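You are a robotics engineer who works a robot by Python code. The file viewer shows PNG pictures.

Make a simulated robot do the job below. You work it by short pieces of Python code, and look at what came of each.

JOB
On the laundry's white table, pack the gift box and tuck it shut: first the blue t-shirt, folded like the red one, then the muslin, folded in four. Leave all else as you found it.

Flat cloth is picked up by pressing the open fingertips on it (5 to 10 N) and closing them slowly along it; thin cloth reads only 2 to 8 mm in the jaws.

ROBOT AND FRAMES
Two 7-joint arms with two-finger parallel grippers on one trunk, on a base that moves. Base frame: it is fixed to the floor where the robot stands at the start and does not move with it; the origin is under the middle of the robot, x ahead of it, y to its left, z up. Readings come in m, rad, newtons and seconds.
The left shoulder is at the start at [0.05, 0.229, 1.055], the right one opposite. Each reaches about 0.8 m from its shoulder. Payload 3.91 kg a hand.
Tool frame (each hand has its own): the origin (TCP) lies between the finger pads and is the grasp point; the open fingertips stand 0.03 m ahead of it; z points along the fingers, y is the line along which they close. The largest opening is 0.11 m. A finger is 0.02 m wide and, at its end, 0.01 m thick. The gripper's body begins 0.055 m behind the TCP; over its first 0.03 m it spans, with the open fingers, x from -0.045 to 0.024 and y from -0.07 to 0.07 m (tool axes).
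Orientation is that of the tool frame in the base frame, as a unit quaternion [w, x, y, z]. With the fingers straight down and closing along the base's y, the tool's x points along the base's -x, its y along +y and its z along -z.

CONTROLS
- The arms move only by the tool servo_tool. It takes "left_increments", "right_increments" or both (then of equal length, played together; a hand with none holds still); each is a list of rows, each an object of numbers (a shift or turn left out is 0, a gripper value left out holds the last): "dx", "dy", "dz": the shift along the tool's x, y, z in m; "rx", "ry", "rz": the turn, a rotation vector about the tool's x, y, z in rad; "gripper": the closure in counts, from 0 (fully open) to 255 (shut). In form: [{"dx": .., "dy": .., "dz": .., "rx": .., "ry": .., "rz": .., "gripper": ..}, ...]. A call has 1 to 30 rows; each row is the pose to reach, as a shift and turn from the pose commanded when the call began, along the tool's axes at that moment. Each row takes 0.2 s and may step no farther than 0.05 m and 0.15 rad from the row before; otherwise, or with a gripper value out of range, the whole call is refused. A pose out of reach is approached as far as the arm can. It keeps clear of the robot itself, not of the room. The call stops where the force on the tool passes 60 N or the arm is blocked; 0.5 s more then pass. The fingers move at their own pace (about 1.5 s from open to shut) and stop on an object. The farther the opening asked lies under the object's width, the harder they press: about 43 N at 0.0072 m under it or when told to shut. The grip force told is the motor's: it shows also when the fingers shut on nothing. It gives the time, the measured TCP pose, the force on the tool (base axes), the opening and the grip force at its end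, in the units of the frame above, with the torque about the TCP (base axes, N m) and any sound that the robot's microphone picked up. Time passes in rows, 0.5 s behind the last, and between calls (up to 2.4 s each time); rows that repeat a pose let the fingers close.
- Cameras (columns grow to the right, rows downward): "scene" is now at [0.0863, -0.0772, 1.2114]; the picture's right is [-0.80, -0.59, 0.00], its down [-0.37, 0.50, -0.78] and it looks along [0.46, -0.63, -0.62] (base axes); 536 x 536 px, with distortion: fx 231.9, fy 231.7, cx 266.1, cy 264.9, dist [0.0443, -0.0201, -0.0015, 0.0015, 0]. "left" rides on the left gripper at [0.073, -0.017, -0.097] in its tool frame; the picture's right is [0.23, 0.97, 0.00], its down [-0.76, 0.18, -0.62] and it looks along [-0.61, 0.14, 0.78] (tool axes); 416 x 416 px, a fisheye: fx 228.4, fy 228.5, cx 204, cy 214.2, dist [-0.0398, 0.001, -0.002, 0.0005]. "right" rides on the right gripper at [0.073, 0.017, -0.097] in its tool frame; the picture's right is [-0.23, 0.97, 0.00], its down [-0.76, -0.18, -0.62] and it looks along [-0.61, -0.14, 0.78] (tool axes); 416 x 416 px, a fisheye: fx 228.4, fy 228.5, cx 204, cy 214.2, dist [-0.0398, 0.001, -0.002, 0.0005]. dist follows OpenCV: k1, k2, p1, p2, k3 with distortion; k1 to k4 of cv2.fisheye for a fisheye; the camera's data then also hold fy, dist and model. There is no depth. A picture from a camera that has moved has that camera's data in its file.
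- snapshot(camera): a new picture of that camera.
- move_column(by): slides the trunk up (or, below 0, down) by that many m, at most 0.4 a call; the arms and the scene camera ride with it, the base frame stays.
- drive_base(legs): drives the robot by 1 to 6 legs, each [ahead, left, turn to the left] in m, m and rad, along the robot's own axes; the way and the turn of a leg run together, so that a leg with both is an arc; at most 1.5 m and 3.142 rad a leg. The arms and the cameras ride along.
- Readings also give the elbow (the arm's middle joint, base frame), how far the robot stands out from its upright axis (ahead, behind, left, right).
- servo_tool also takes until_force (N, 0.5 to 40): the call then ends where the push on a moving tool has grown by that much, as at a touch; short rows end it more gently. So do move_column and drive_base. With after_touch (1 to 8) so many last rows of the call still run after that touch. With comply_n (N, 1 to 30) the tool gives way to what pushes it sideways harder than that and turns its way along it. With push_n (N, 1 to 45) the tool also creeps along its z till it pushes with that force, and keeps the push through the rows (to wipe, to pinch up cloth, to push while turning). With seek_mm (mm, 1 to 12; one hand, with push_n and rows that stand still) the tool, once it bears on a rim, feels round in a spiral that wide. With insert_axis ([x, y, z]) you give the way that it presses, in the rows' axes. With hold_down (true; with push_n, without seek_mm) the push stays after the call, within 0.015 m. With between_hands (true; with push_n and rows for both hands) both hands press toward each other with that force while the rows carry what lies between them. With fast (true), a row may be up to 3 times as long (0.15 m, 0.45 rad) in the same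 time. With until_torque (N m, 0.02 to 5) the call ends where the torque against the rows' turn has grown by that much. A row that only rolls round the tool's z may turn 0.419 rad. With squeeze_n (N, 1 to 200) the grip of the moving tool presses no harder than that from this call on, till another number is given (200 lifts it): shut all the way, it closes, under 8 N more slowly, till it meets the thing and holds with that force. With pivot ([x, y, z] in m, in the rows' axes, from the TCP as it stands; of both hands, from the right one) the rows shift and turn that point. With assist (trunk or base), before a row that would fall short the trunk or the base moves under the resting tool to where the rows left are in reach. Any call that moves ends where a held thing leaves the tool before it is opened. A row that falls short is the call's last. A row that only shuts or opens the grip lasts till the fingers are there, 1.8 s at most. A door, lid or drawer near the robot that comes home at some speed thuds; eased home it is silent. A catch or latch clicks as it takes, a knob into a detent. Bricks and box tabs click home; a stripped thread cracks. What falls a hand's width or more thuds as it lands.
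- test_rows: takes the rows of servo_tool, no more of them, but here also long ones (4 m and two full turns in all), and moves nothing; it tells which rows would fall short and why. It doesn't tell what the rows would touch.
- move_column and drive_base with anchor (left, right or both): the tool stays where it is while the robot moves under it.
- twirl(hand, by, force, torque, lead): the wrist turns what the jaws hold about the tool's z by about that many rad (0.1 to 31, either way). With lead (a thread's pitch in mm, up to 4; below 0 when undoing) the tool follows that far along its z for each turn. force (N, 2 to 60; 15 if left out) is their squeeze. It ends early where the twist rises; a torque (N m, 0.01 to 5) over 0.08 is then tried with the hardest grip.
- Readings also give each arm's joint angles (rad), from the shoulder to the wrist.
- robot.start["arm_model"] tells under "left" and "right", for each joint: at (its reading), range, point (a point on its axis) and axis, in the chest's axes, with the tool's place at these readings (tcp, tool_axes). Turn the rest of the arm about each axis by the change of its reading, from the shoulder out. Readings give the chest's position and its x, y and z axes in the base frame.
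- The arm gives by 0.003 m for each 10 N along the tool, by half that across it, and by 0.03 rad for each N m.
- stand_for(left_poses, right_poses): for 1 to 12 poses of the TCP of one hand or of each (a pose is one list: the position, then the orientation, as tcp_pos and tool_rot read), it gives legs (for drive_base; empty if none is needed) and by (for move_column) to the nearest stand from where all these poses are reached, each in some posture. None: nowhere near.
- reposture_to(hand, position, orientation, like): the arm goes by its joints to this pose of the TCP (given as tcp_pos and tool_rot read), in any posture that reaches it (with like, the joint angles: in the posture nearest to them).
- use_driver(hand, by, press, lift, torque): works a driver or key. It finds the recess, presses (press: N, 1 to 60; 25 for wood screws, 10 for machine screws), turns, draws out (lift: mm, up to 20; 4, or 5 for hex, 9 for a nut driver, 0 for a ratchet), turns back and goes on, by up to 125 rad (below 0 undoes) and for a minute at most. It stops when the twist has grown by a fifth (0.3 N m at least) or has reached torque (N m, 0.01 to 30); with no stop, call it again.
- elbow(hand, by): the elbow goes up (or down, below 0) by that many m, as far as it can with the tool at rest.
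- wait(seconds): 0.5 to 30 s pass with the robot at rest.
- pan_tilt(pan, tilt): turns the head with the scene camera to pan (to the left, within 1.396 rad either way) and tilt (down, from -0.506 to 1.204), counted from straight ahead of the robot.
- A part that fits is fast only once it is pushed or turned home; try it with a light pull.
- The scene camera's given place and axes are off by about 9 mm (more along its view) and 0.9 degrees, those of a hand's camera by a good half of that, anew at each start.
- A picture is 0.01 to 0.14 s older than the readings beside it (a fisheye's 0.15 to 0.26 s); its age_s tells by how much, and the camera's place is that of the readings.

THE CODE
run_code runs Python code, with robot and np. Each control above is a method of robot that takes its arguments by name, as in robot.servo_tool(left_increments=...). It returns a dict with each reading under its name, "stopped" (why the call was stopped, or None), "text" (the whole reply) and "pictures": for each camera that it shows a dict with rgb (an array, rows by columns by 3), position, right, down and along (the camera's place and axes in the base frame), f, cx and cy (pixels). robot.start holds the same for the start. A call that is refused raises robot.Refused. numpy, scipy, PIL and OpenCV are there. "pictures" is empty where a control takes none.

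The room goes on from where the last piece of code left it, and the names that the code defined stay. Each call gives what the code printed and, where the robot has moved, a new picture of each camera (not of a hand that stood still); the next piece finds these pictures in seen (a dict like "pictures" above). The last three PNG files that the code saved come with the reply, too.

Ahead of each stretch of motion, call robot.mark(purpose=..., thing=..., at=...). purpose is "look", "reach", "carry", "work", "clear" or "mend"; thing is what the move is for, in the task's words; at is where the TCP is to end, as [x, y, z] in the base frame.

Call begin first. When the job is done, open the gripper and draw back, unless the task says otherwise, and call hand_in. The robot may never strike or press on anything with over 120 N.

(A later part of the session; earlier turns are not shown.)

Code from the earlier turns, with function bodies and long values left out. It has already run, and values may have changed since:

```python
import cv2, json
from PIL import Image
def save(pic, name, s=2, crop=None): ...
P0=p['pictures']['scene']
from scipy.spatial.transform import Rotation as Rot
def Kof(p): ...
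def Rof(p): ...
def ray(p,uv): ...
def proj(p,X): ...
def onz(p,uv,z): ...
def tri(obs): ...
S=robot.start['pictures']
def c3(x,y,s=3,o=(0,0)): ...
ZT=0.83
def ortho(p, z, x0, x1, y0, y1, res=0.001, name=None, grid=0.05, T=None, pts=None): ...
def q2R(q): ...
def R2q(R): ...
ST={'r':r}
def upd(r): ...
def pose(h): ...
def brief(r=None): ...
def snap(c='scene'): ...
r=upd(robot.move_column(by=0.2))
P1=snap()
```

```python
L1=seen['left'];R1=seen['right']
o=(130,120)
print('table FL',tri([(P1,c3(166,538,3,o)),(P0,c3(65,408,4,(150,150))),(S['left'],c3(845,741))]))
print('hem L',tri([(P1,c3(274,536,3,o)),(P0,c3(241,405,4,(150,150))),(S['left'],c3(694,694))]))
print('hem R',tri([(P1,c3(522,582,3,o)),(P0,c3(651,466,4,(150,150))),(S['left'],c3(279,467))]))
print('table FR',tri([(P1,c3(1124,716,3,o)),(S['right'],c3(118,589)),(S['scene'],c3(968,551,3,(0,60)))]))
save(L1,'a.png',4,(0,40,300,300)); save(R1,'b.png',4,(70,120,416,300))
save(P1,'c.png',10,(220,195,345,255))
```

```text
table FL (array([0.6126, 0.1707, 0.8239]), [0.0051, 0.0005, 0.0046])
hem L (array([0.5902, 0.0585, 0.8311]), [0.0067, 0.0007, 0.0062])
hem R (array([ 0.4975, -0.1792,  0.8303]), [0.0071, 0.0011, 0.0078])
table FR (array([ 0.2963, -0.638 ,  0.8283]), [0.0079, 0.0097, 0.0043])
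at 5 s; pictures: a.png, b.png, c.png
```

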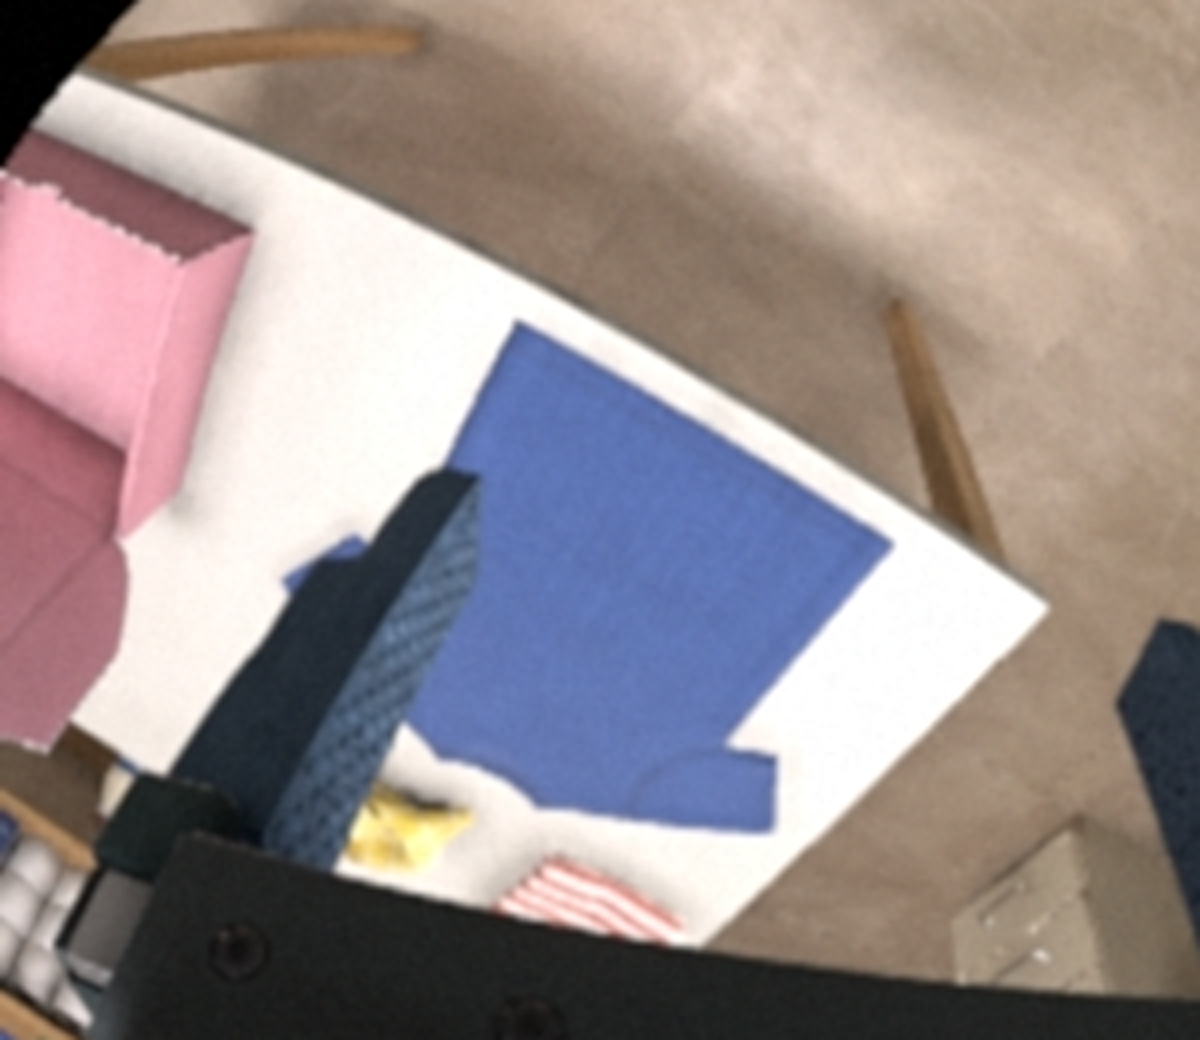

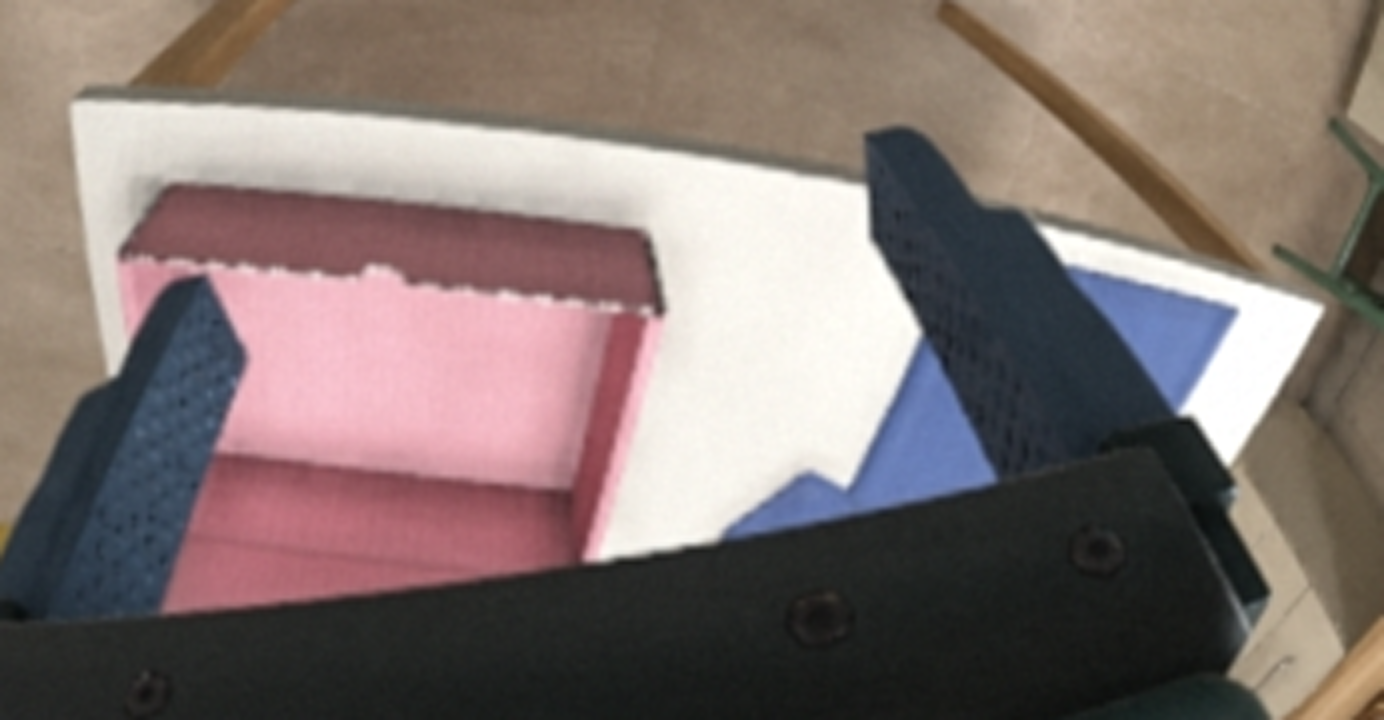

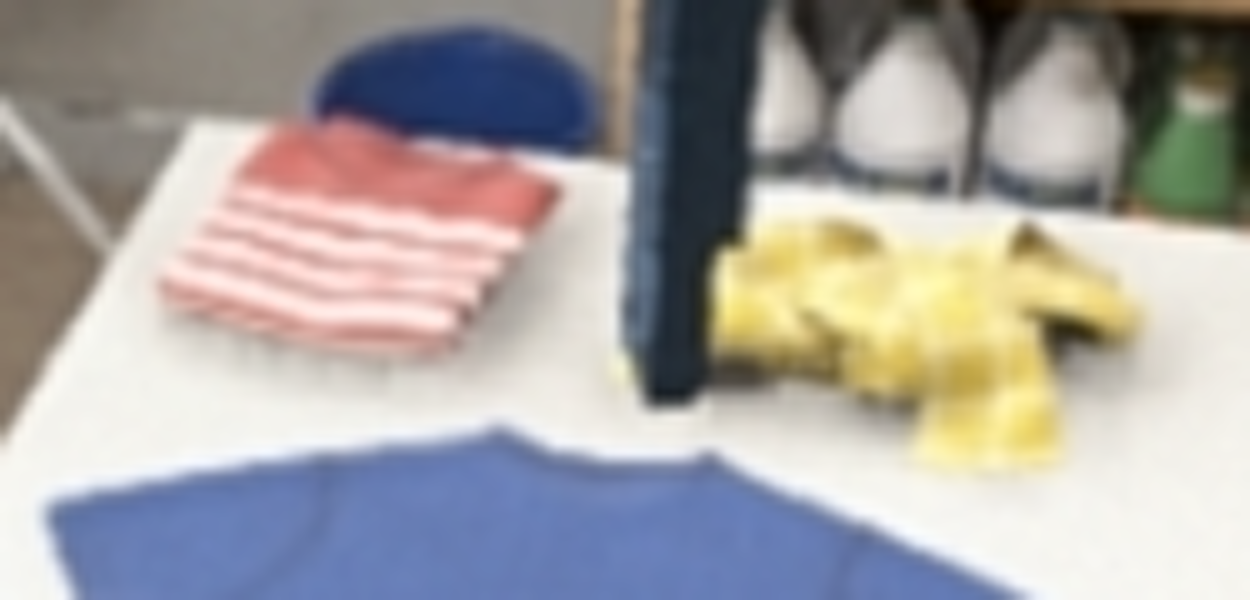

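```python
print('R knee',tri([(S['left'],c3(552,25)),(S['right'],c3(865,140))]))
print('L knee',tri([(S['left'],c3(855,112)),(S['right'],c3(1118,155))]))
TF=np.array([0.608,0.169,-0.368])
def T2B(u,v,z=None):
    c,s=np.cos(TF[2]),np.sin(TF[2]); p=[TF[0]+c*u-s*v,TF[1]+s*u+c*v]
    return np.array(p if z is None else p+[z])
def B2T(X):
    X=np.array(X,float); c,s=np.cos(TF[2]),np.sin(TF[2]); d=X.copy()
    dx=X[...,0]-TF[0]; dy=X[...,1]-TF[1]
    d[...,0]=c*dx+s*dy; d[...,1]=-s*dx+c*dy
    return d
oR=(70,120); oL=(0,40)
def tt(n,obs):
    X,e=tri(obs); print(n,B2T(X),e); return B2T(X)
tt('box FL top',[(P1,c3(742,549,3,o)),(R1,c3(662,316,4,oR)),(L1,c3(180,260,4,oL))])
tt('box FL bot',[(P1,c3(718,594,3,o)),(R1,c3(648,233,4,oR)),(L1,c3(254,232,4,oL))])
tt('box FR top',[(P1,c3(1084,607,3,o)),(R1,c3(120,256,4,oR))])
tt('box FR bot',[(P1,c3(1033,650,3,o)),(R1,c3(168,185,4,oR))])
tt('box BL top',[(P1,c3(723,404,3,o)),(L1,c3(120,540,4,oL))])
tt('lid top L',[(P1,c3(852,168,3,o)),(P0,c3(922,143,2)),(S['scene'],c3(525,127,3,(0,60)))])
tt('lid crease L',[(P1,c3(806,244,3,o)),(P0,c3(868,229,2)),(S['scene'],c3(523,233,3,(0,60)))])
tt('dust flap L tip',[(P1,c3(710,266,3,o)),(P0,c3(788,257,2)),(S['scene'],c3(447,290,3,(0,60)))])
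ortho(P1,ZT,-0.1,0.7,-1.0,0.1,0.001,'a.png',0.05,TF);
ortho(L1,ZT,-0.1,0.7,-1.0,0.1,0.001,'b.png',0.05,TF);
```

```text
R knee (array([ 0.1853, -0.1439,  0.4246]), [0.007, 0.007])
L knee (array([0.1849, 0.1562, 0.4256]), [0.0009, 0.0009])
box FL top [ 0.0582 -0.558   0.888 ] [0.0092, 0.0043, 0.0061]
box FL bot [ 0.0591 -0.5568  0.8118] [0.0111, 0.0059, 0.007]
box FR top [ 0.0515 -0.8166  0.899 ] [0.0058, 0.0058]
box FR bot [ 0.0475 -0.8131  0.8357] [0.0067, 0.0067]
box BL top [ 0.2263 -0.5406  0.9234] [0.0067, 0.0067]
lid top L [ 0.2708 -0.5865  1.1631] [0.005, 0.0024, 0.0069]
lid crease L [ 0.2687 -0.5708  1.0932] [0.0012, 0.0033, 0.0035]
dust flap L tip [ 0.2736 -0.5008  1.0603] [0.0031, 0.0027, 0.0045]
at 5 s; pictures: a.png, b.png
```

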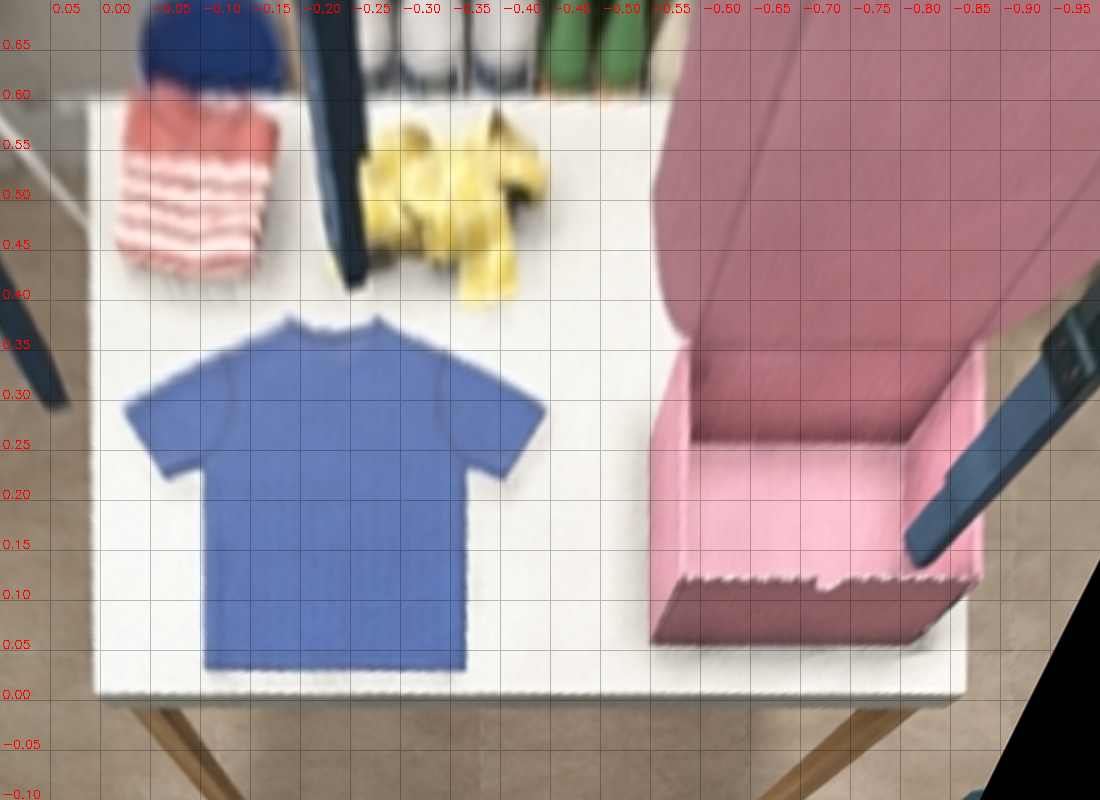

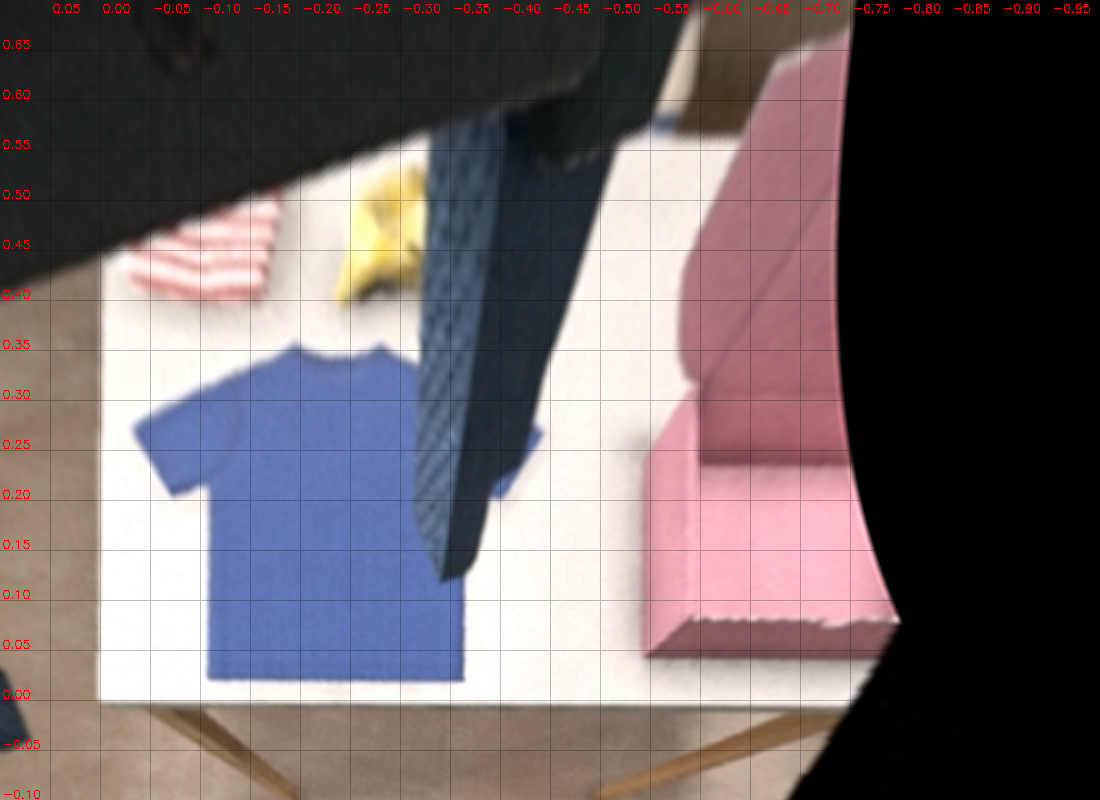

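```python
def leg_to(xy,th):
    x,y,h=ST['r']['robot x, y, heading']
    d=np.array(xy)-[x,y]; c,s=np.cos(h),np.sin(h); d=np.array([c*d[0]+s*d[1],-s*d[0]+c*d[1]]); t=th-h
    if abs(t)>1e-4:
        V=np.array([[np.sin(t)/t,-(1-np.cos(t))/t],[(1-np.cos(t))/t,np.sin(t)/t]]); d=np.linalg.solve(V,d)
    return [float(d[0]),float(d[1]),float(t)]
leg=leg_to(T2B(-0.24,-0.25),TF[2]); print(leg,T2B(-0.24,-0.25))
robot.mark(purpose="reach", thing="the blue t-shirt", at=list(T2B(0.177,-0.28,1.207)))
r=upd(robot.drive_base(legs=[leg])); brief()
print(B2T(r['robot x, y, heading'][:2]), r['stands out'])
P2=snap(); L2=snap('left'); R2=snap('right')
save(L2,'a.png',3); save(P2,'b.png',2)
```

```text
[0.28764098925014003, 0.07683802235566002, -0.37] [0.2941 0.0221]
t 7.1 stopped None base [0.2921, 0.0221, -0.37] chest z 1.255
  left [ 0.6689 -0.154   1.208 ] F [-0.2, 0.1, 0.0] w 0.11 gf 0.2 elb [0.6869, 0.1448, 1.3959]
  right [ 0.4103 -0.4438  1.1402] F [0.1, 0.0, 0.0] w 0.11 gf 0.0 elb [0.1111, -0.476, 1.3219]
[-0.2419 -0.2507] [0.46, 0.3, 0.31, 0.6]
at 7 s; pictures: scene, right, left, a.png, b.png
```

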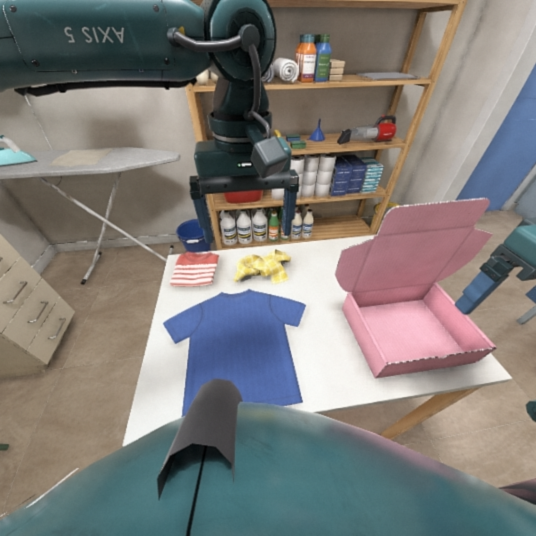

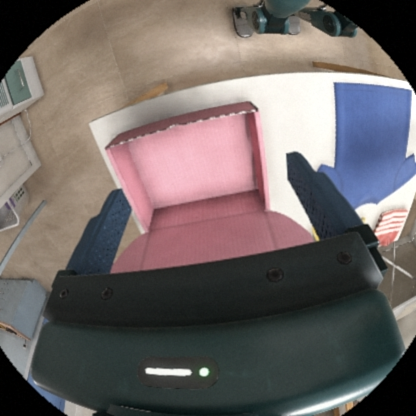

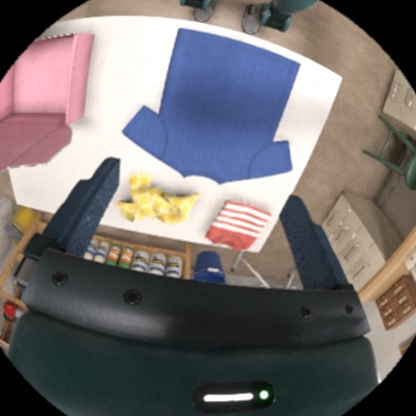

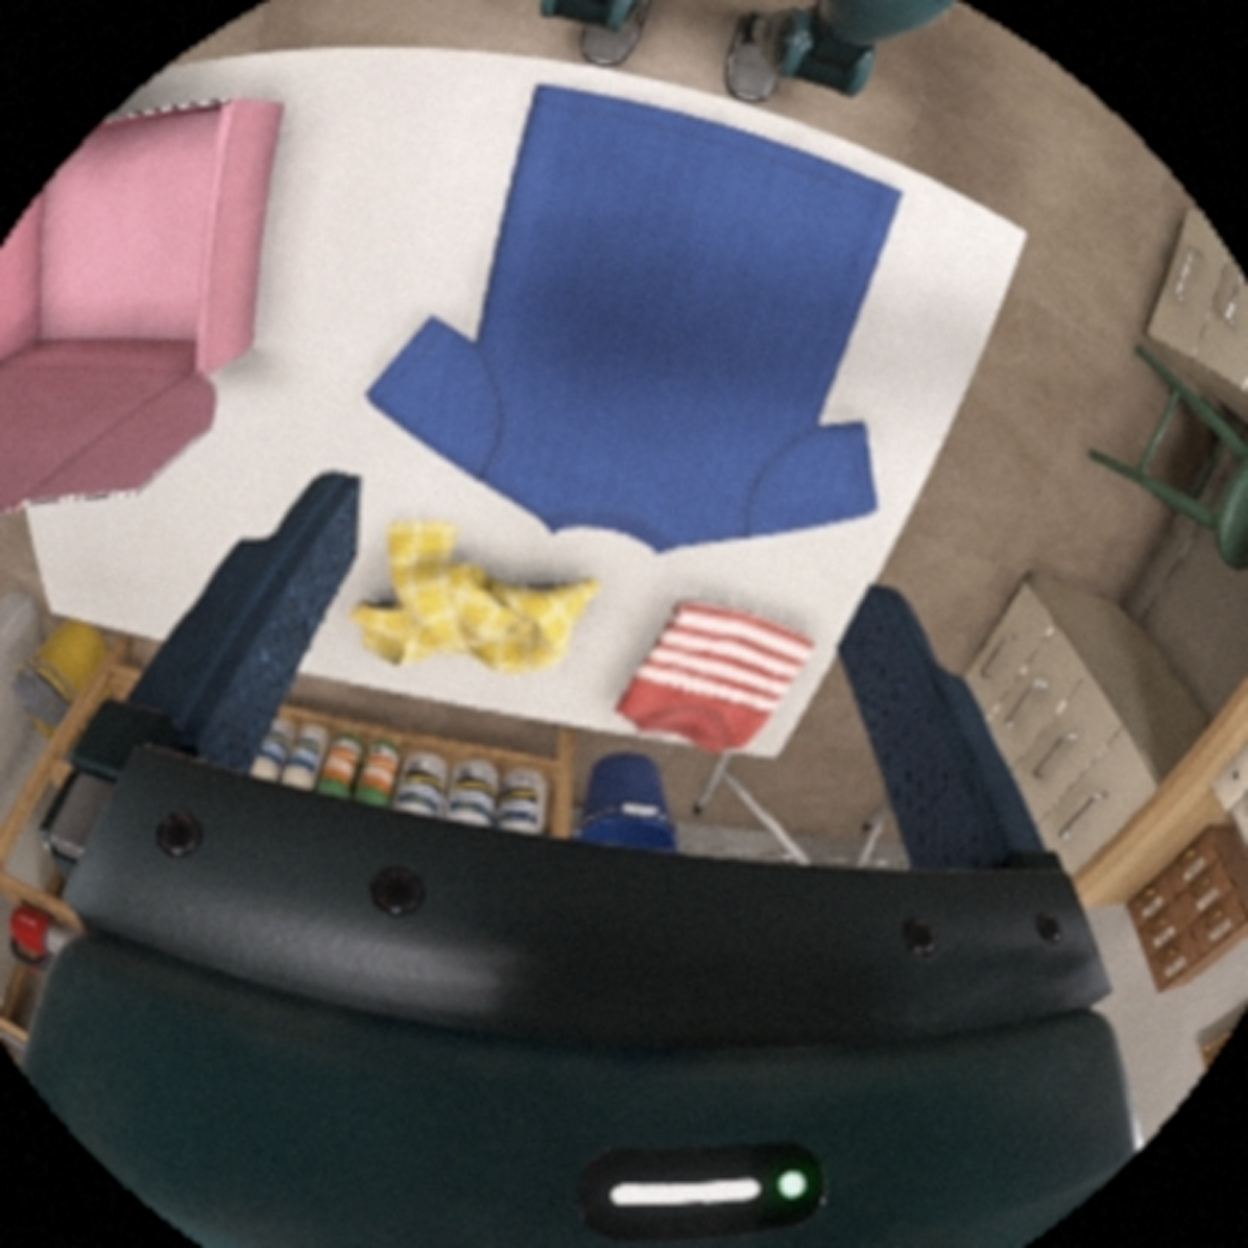

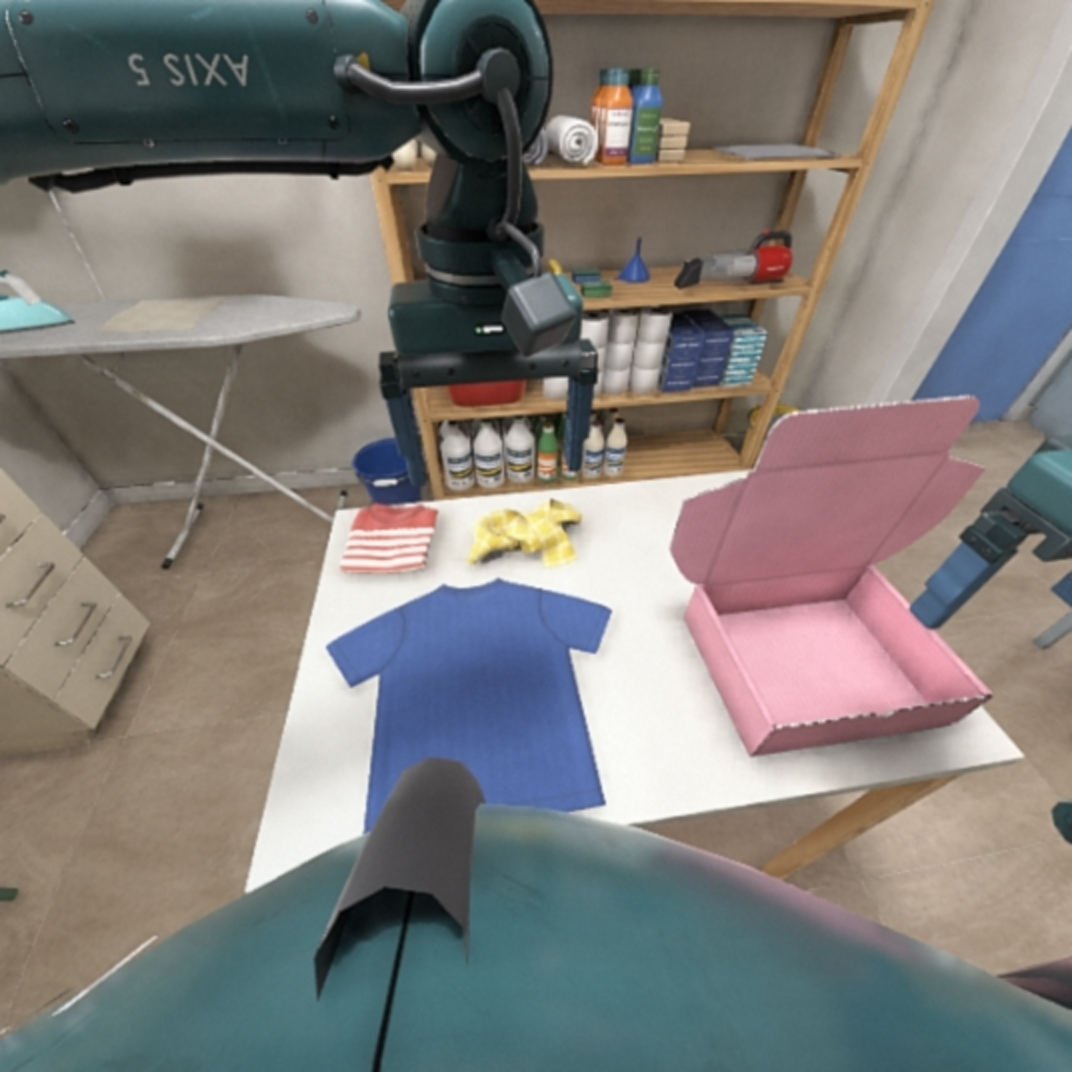

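```python
def snapavg(c,n=4):
    ps=[snap(c) for i in range(n)]; p=dict(ps[-1]); p['rgb']=np.mean([q['rgb'].astype(float) for q in ps],0).round().astype(np.uint8); return p
L2=snapavg('left',6); P2=snapavg('scene',6)
ortho(L2,ZT+0.01,0.33,0.62,-0.5,0.02,0.0004,'a.png',0.05,TF)
ortho(L2,ZT,-0.03,0.42,-0.5,0.02,0.0005,'b.png',0.05,TF)
save(P2,'c.png',9,(160,240,300,305))
```

```text
at 7 s; pictures: a.png, b.png, c.png
```

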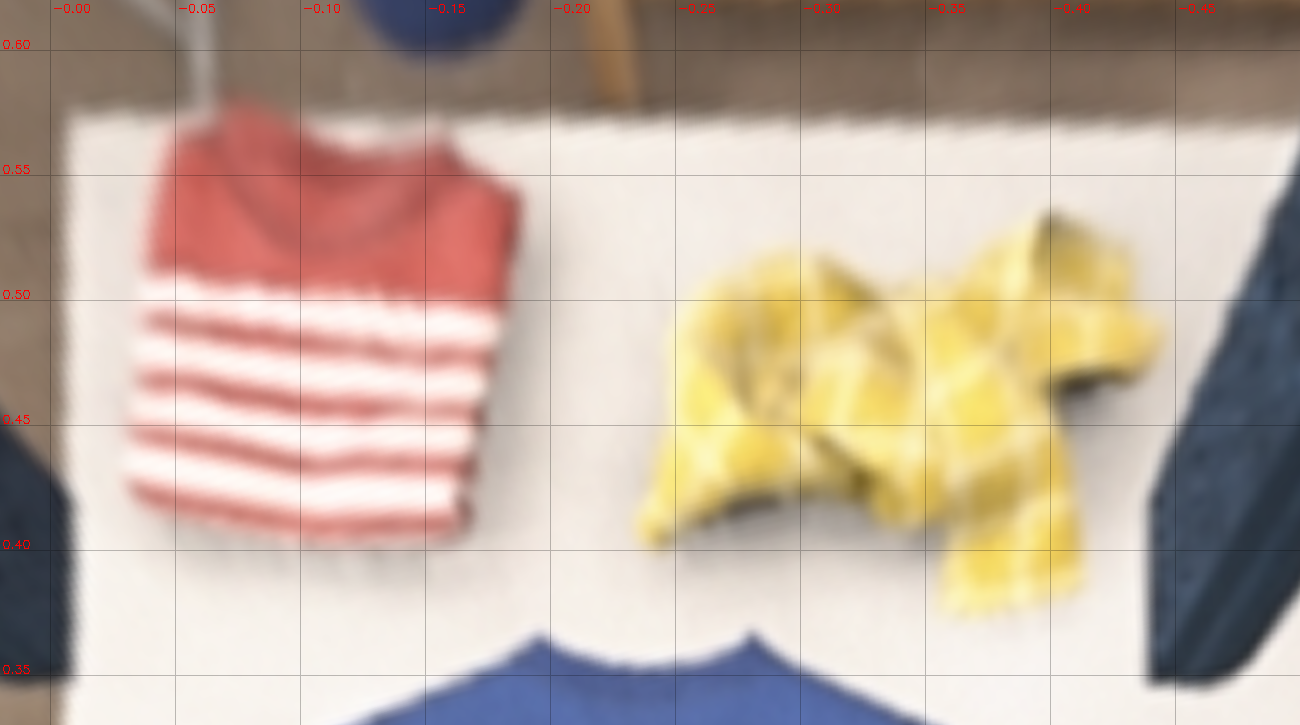

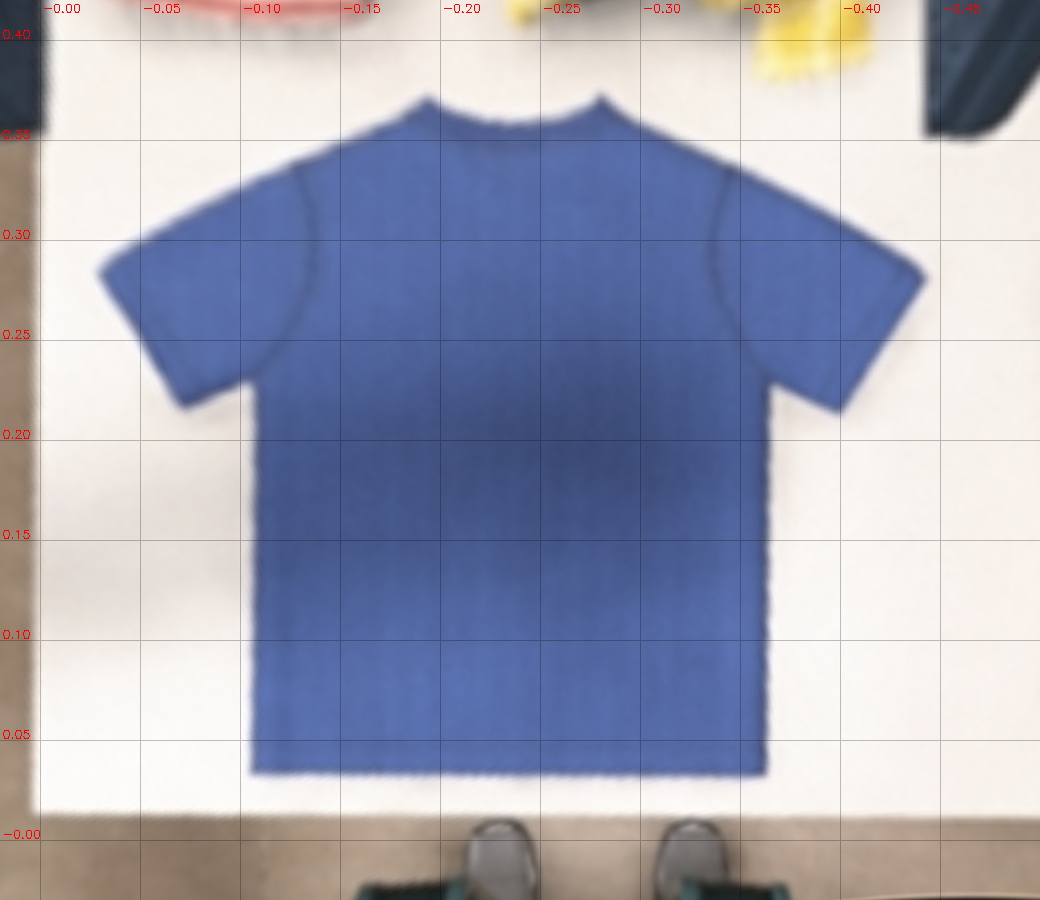

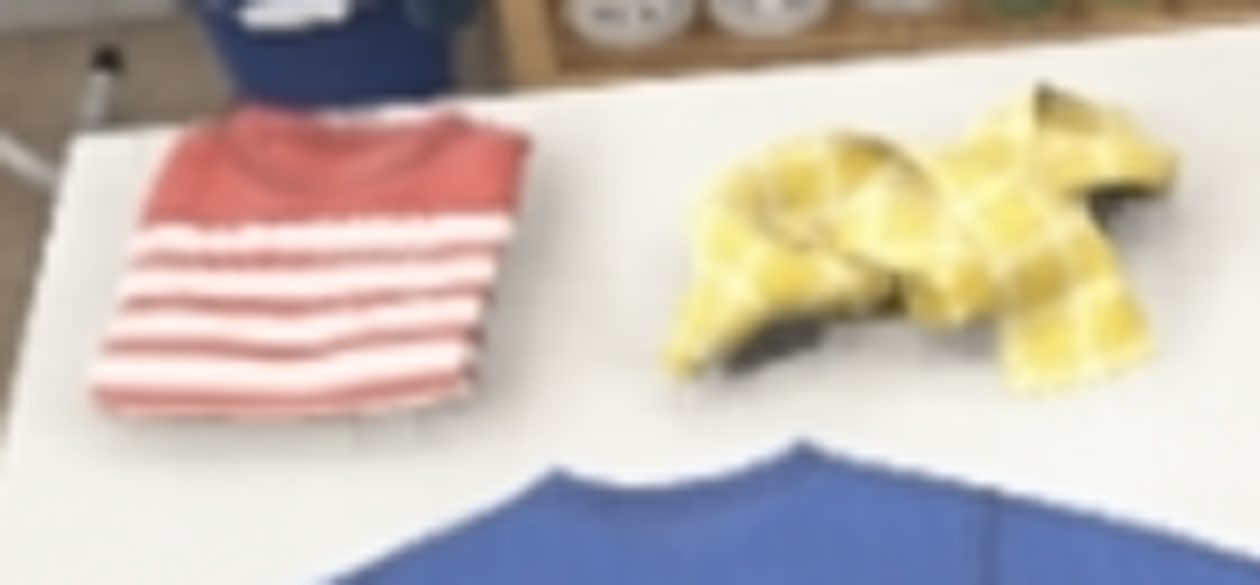

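```python
from scipy.interpolate import PchipInterpolator
from scipy.spatial.transform import Slerp
def RzT(): return Rot.from_euler('z',TF[2]).as_matrix()
R0=np.diag([-1.,1.,-1.])
def ori(yaw=0,lu=0,lv=0):
    "degrees; wrist leans toward +u by lu, +v by lv; table frame"
    return Rot.from_rotvec(np.radians([-lv,lu,0])).as_matrix()@Rot.from_euler('z',yaw,degrees=True).as_matrix()@R0
def g_of(w): return float(np.clip(255*(1-w/0.11),0,255))
def tipT(h):
    p,R=pose(h); Rt=RzT().T@R; return B2T(p)+0.03*Rt[:,2],Rt
def tcpB(tip,Rt):
    p=np.array(tip,float)-0.03*Rt[:,2]; return T2B(*p),RzT()@Rt
GW={'left':0.11,'right':0.11}
def curve(h,wps,n,ease=True,ts=None):
    "wps: list of (tip,R,width or None); returns n poses (tip,R,w)"
    t0,R0_=tipT(h); P=[t0]+[np.array(w[0],float) for w in wps]; Rs=[R0_]
    W=[GW[h]]
    for w in wps:
        Rs.append(Rs[-1] if w[1] is None else w[1]); W.append(W[-1] if len(w)<3 or w[2] is None else w[2])
    if ts is None:
        d=[max(np.linalg.norm(P[i+1]-P[i]),Rot.from_matrix(Rs[i].T@Rs[i+1]).magnitude()/3,abs(W[i+1]-W[i]),1e-3) for i in range(len(wps))]
        s=np.r_[0,np.cumsum(d)]; s/=s[-1]
    else: s=np.r_[0,ts]/ts[-1]
    t=np.arange(1,n+1)/n
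    if ease: t=0.5*t+0.5*(0.5-0.5*np.cos(np.pi*t))
    t=np.clip(t,0,1)
    pp=PchipInterpolator(s,np.array(P))(t); rr=Slerp(s,Rot.from_matrix(np.array(Rs)))(t).as_matrix(); ww=np.interp(t,s,W)
    return list(zip(pp,rr,ww))
def rows_of(h,ps,grip=True):
    p0,R0_=pose(h); out=[]; last=GW[h]
    for i,(tip,Rt,w) in enumerate(ps):
        p,R=tcpB(tip,Rt); d=R0_.T@(p-p0); rv=Rot.from_matrix(R0_.T@R).as_rotvec()
        row=dict(zip(('dx','dy','dz','rx','ry','rz'),[round(float(x),5) for x in np.r_[d,rv]]))
        if grip and w is not None and abs(w-last)>1e-6:
            wend=ps[-1][2]
            if (abs(w-last)>=0.0035 and (abs(w-wend)>=0.0035 or abs(w-wend)<1e-6)) or i==len(ps)-1:
                row['gripper']=round(g_of(w),1); last=w
        out.append(row)
    return out
def steps(rows):
    P=np.array([[0]*6]+[[r.get(k,0) for k in ('dx','dy','dz','rx','ry','rz')] for r in rows],float)
    R=Rot.from_rotvec(P[:,3:]); return np.linalg.norm(np.diff(P[:,:3],axis=0),axis=1).max(),(R[:-1].inv()*R[1:]).magnitude().max()
def play(L=None,R=None,quiet=False,**kw):
    a={}
    if L is not None: a['left_increments']=rows_of('left',L)
    if R is not None: a['right_increments']=rows_of('right',R)
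    r=upd(robot.servo_tool(**a,**kw))
    if L is not None and L[-1][2] is not None: GW['left']=L[-1][2]
    if R is not None and R[-1][2] is not None: GW['right']=R[-1][2]
    if not quiet: show()
    return r
def nrows(L,R,v=0.035,w=0.12,nmin=3):
    for n in range(nmin,200):
        ok=True
        for h,W in (('left',L),('right',R)):
            if W is None: continue
            a,b=steps(rows_of(h,curve(h,W,n)))
            ok&=(a<=v and b<=w)
        if ok: return n
def go(L=None,R=None,v=0.035,w=0.12,n=None,hold=0,**kw):
    n=n or nrows(L,R,v,w)
    cl=curve('left',L,n) if L else None; cr=curve('right',R,n) if R else None
    if hold:
        if cl: cl+= [cl[-1]]*hold
        if cr: cr+= [cr[-1]]*hold
    n+=hold
    for i in range(0,n,30):
        r=play(cl[i:i+30] if cl else None,cr[i:i+30] if cr else None,quiet=True,**kw)
        if r['stopped']: break
    show(); return r
def test(L=None,R=None):
    a={}
    for h,W in (('left',L),('right',R)):
        if W: a[h+'_increments']=rows_of(h,[(w[0],w[1],None) for w in W],False)
    t=robot.test_rows(**a); print(t['text']); return t
def show(r=None):
    r=r or ST['r']; print('t',r['t'],'stopped',r['stopped'],'chest z',r['chest position'][2])
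    for h in ('left','right'):
        t,R=tipT(h)
        print(' ',h,'tip',t,'z',R[:,2].round(2),'F(T)',(RzT().T@r[h+'_force']).round(1),'w',r[h+'_width'],'gf',r[h+'_gripper_force'],'elb',B2T(r[h+'_elbow']).round(2),'q',np.round(r[h+'_joint angles'],2))
    known=('t:','left_','right_','trunk','robot x','stands','chest','head')
    for l in r['text'].split('\n'):
        if not l.startswith(known): print('  >>',l)
def mark(purpose,thing,tip):
    robot.mark(purpose=purpose,thing=thing,at=[float(x) for x in T2B(tip[0],tip[1],tip[2]+0.03)])
show()
for yl,yr in ((-90,90),(90,-90),(-90,-90),(90,90)):
    print('yaw',yl,yr)
    Ls=[((0.25,-0.1,1.0),ori(yl*0.7,0,10)),((0.257,-0.062,0.83),ori(yl,0,20)),((0.257,-0.165,0.93),ori(yl,0,-5)),((0.257,-0.268,0.845),ori(yl,0,-30))]
    Rs=[((0.04,-0.3,1.0),ori(yr*0.7,0,0)),((0.07,-0.118,0.83),ori(yr,0,15)),((0.07,-0.165,0.88),ori(yr,0,-15)),((0.07,-0.212,0.845),ori(yr,0,-40))]
    test(Ls,Rs)
```

```text
t 7.1 stopped None chest z 1.255
  left tip [ 0.1731 -0.2793  1.178 ] z [ 0.  0. -1.] F(T) [-0.2  0.   0. ] w 0.11 gf 0.2 elb [0.08 0.01 1.4 ] q [ 2.05  0.16 -1.7   1.52 -1.1   1.55 -1.81]
  right tip [ 0.0362 -0.643   1.1102] z [ 0.01 -0.   -1.  ] F(T) [0.1 0.  0. ] w 0.11 gf 0.0 elb [-0.23 -0.78  1.32] q [ 0.74  1.85 -0.56  2.28 -1.3   1.57 -2.6 ]
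yaw -90 90
left hand would fall short: row 1, 2, 3, 4 (row 1: joint 7 at its end (1 is at the shoulder); short by 0.046 m and 0.192 rad; the last pose is in reach with the trunk moved by -0.05 m; with assist the robot looks for a place from which the rows are in reach)
right hand would fall short: row 2 (row 2: joint 2, 7 at its end (1 is at the shoulder); short by 0.015 m and 0.035 rad; another posture of the arm reaches the last pose; with assist the robot looks for a place from which the rows are in reach)
yaw 90 -90
left hand would fall short: row 4 (row 4: joint 2 at its end (1 is at the shoulder); short by 0.011 m and 0.035 rad; the last pose is in reach with the trunk moved by -0.05 m; with assist the robot looks for a place from which the rows are in reach)
yaw -90 -90
left hand would fall short: row 1, 2, 3, 4 (row 1: joint 7 at its end (1 is at the shoulder); short by 0.046 m and 0.192 rad; the last pose is in reach with the trunk moved by -0.05 m; with assist the robot looks for a place from which the rows are in reach)
yaw 90 90
left hand would fall short: row 4 (row 4: joint 2 at its end (1 is at the shoulder); short by 0.011 m and 0.035 rad; the last pose is in reach with the trunk moved by -0.05 m; with assist the robot looks for a place from which the rows are in reach)
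right hand would fall short: row 2 (row 2: joint 2, 7 at its end (1 is at the shoulder); short by 0.015 m and 0.035 rad; another posture of the arm reaches the last pose; with assist the robot looks for a place from which the rows are in reach)
at 7 s; pictures: scene
```

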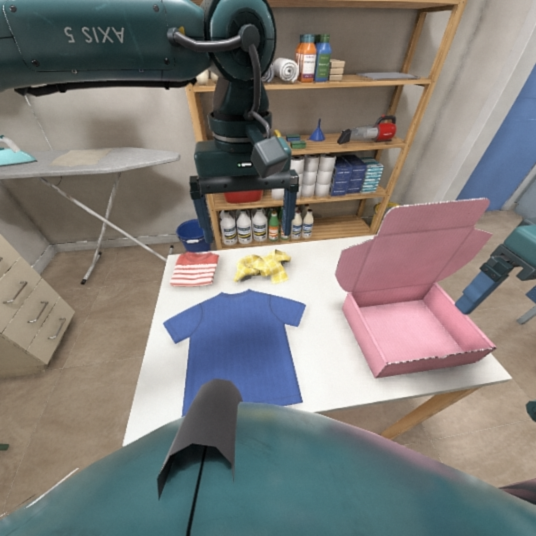

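```python
mark("reach","the blue t-shirt's left sleeve and hem",(0.257,-0.0625,0.87))
r=upd(robot.move_column(by=-0.07))
Ls=[((0.24,-0.10,0.98),ori(85,0,10),0.05),((0.257,-0.056,0.865),ori(118,0,15),0.04)]
Rs=[((0.05,-0.42,1.02),ori(-40,0,0),0.08),((0.064,-0.16,0.94),ori(-80,0,5),0.045),((0.066,-0.114,0.865),ori(-90,0,10),0.036)]
t=test(Ls+[((0.257,-0.062,0.83),ori(118,0,15)),((0.257,-0.165,0.92),ori(90,0,-5)),((0.257,-0.26,0.845),ori(62,0,-30))],Rs+[((0.066,-0.118,0.83),ori(-90,0,10)),((0.066,-0.165,0.87),ori(-90,0,-20)),((0.066,-0.204,0.845),ori(-90,0,-50))][0:2])
print(nrows(Ls,Rs,0.045,0.14))
```

```text
every row is in reach
19
at 8 s; pictures: scene, right, left
```

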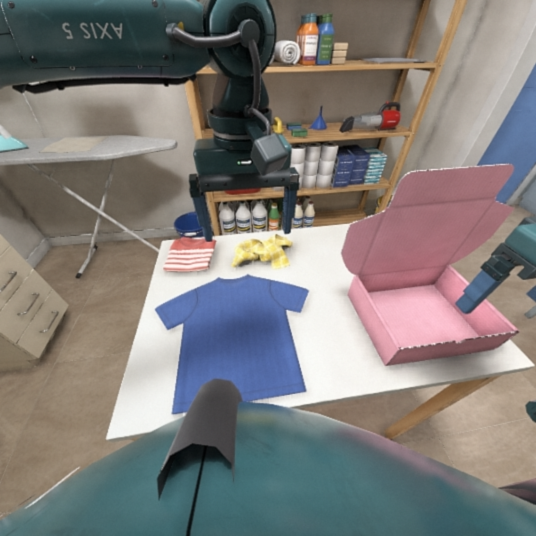

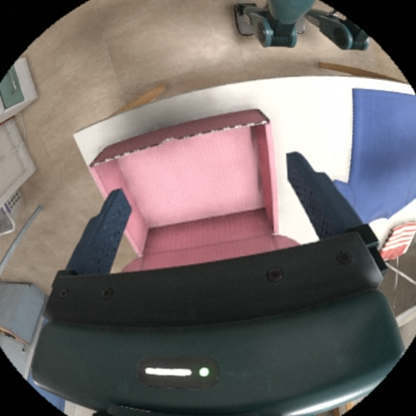

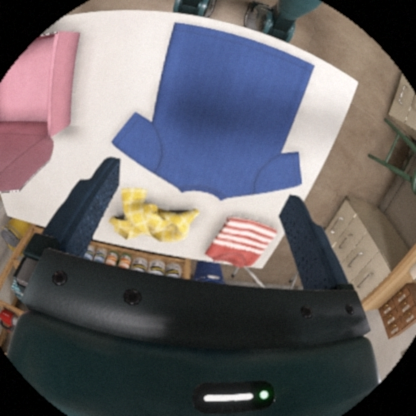

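```python
P3=snapavg('scene',4);L3=snapavg('left',4);R3=snapavg('right',4)
r=go(Ls,Rs,0.045,0.14)
P4=snapavg('scene',3);L4=snapavg('left',3);R4=snapavg('right',3)
save(L4,'a.png',2);save(R4,'b.png',2)
```

```text
t 12.8 stopped None chest z 1.185
  left tip [ 0.2569 -0.0556  0.8633] z [-0.   -0.25 -0.97] F(T) [0.1 0.1 0. ] w 0.0397 gf 0.1 elb [0.05 0.17 1.21] q [ 1.72  0.72 -2.15  1.55 -1.2   0.93 -0.44]
  right tip [ 0.0648 -0.1132  0.8645] z [-0.   -0.18 -0.98] F(T) [ 0.1 -0.1  0.2] w 0.0359 gf 0.0 elb [ 0.09 -0.37  1.12] q [ 1.35 -0.29 -1.71  1.4  -1.74  1.64  0.15]
  >> left joints allow a turn about the tool's z of: [2.618, -3.665]
  >> right joints allow a turn about the tool's z of: [2.967, -3.142]
at 13 s; pictures: scene, right, left, a.png, b.png
```

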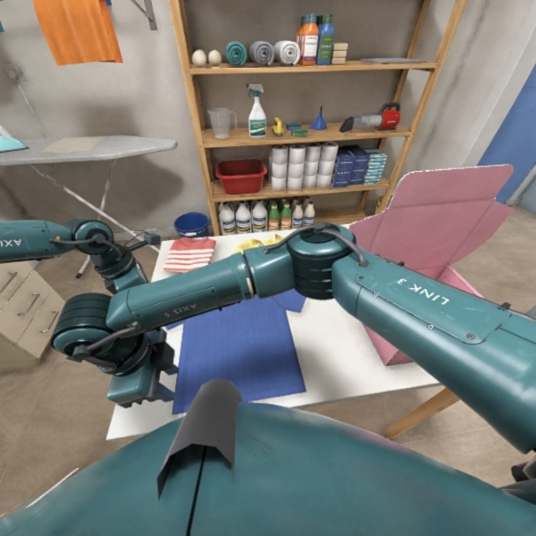

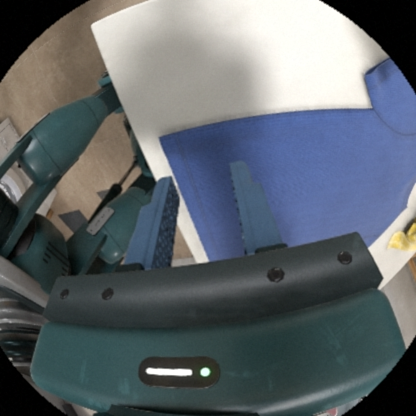

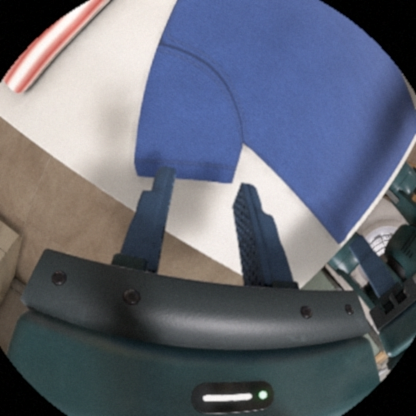

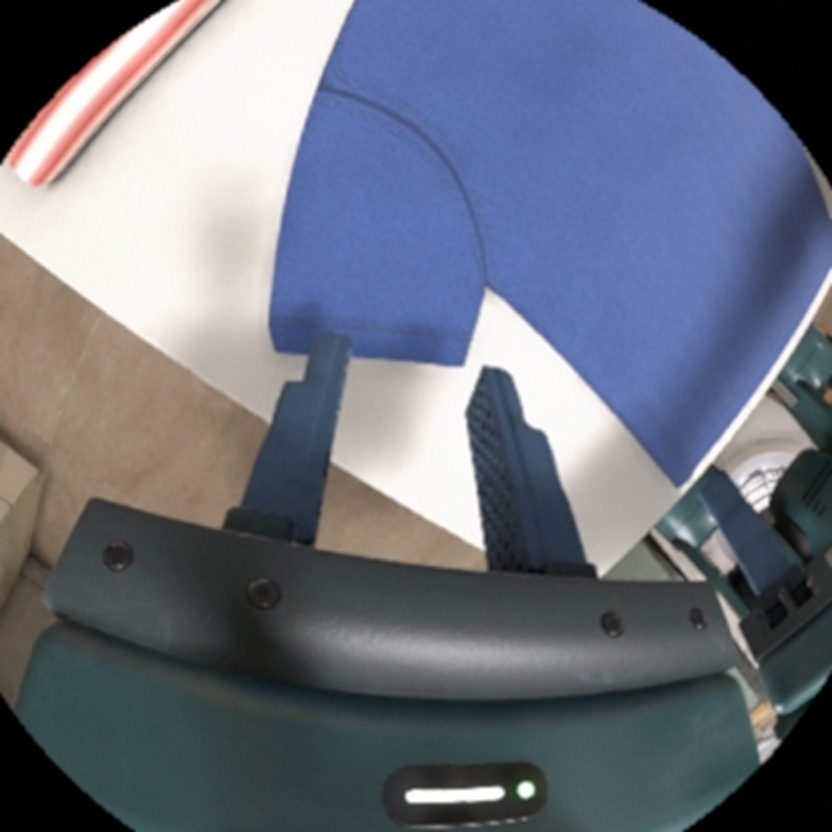

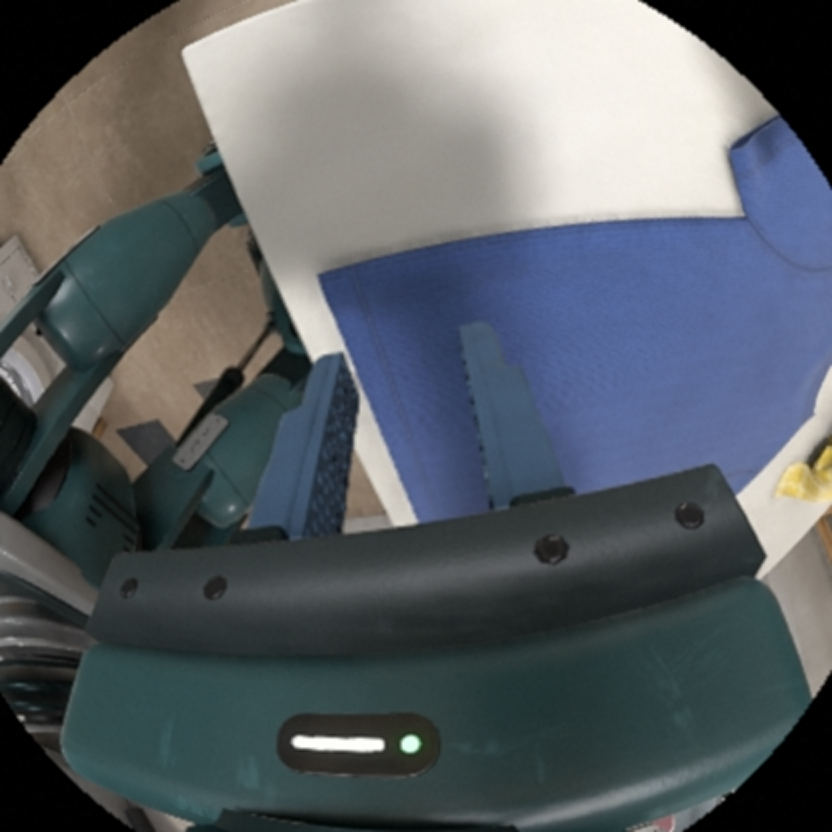

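```python
C0={'hemL':(0.033,-0.106),'hemR':(0.032,-0.363),'pitL':(0.230,-0.107),'pitR':(0.229,-0.365),'cuffLlo':(0.216,-0.071),'cuffRlo':(0.213,-0.399),'cuffLhi':(0.284,-0.029),'cuffRhi':(0.281,-0.444),'tabFL':(0.013,0.004),'tabBL':(0.575,-0.006),'tabFR':(0.01,-0.865)}
views={'P2':(P2,'scene'),'P3':(P3,'scene'),'L2':(L2,'left'),'L3':(L3,'left'),'L4':(L4,'left'),'R2':(R2,'right'),'R3':(R3,'right'),'R4':(R4,'right')}
def sheet(views,C,name,half=12,s=5):
    rows=[];G={}
    for vn,(p,c) in views.items():
        row=[]
        for k,q in C.items():
            X=T2B(q[0],q[1],ZT if len(q)<3 else q[2]); uv=proj(p,X)[0]; H=p['rgb'].shape[0]
            tile=np.zeros((2*half*s,2*half*s,3),np.uint8)
            if half<uv[0]<H-half and half<uv[1]<H-half:
                x0,y0=int(round(uv[0]))-half,int(round(uv[1]))-half
                tile=cv2.resize(p['rgb'][y0:y0+2*half,x0:x0+2*half],None,fx=s,fy=s,interpolation=cv2.INTER_CUBIC); G[(vn,k)]=(x0,y0)
                cv2.circle(tile,(int((uv[0]-x0+.5)*s),int((uv[1]-y0+.5)*s)),2,(255,0,0),-1)
            cv2.putText(tile,vn+k,(1,10),0,0.35,(0,255,0),1); row.append(tile)
        rows.append(np.hstack(row))
    Image.fromarray(np.vstack(rows)).save(name); return G
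G=sheet(views,C0,'a.png')
```

```text
at 13 s; pictures: a.png
```

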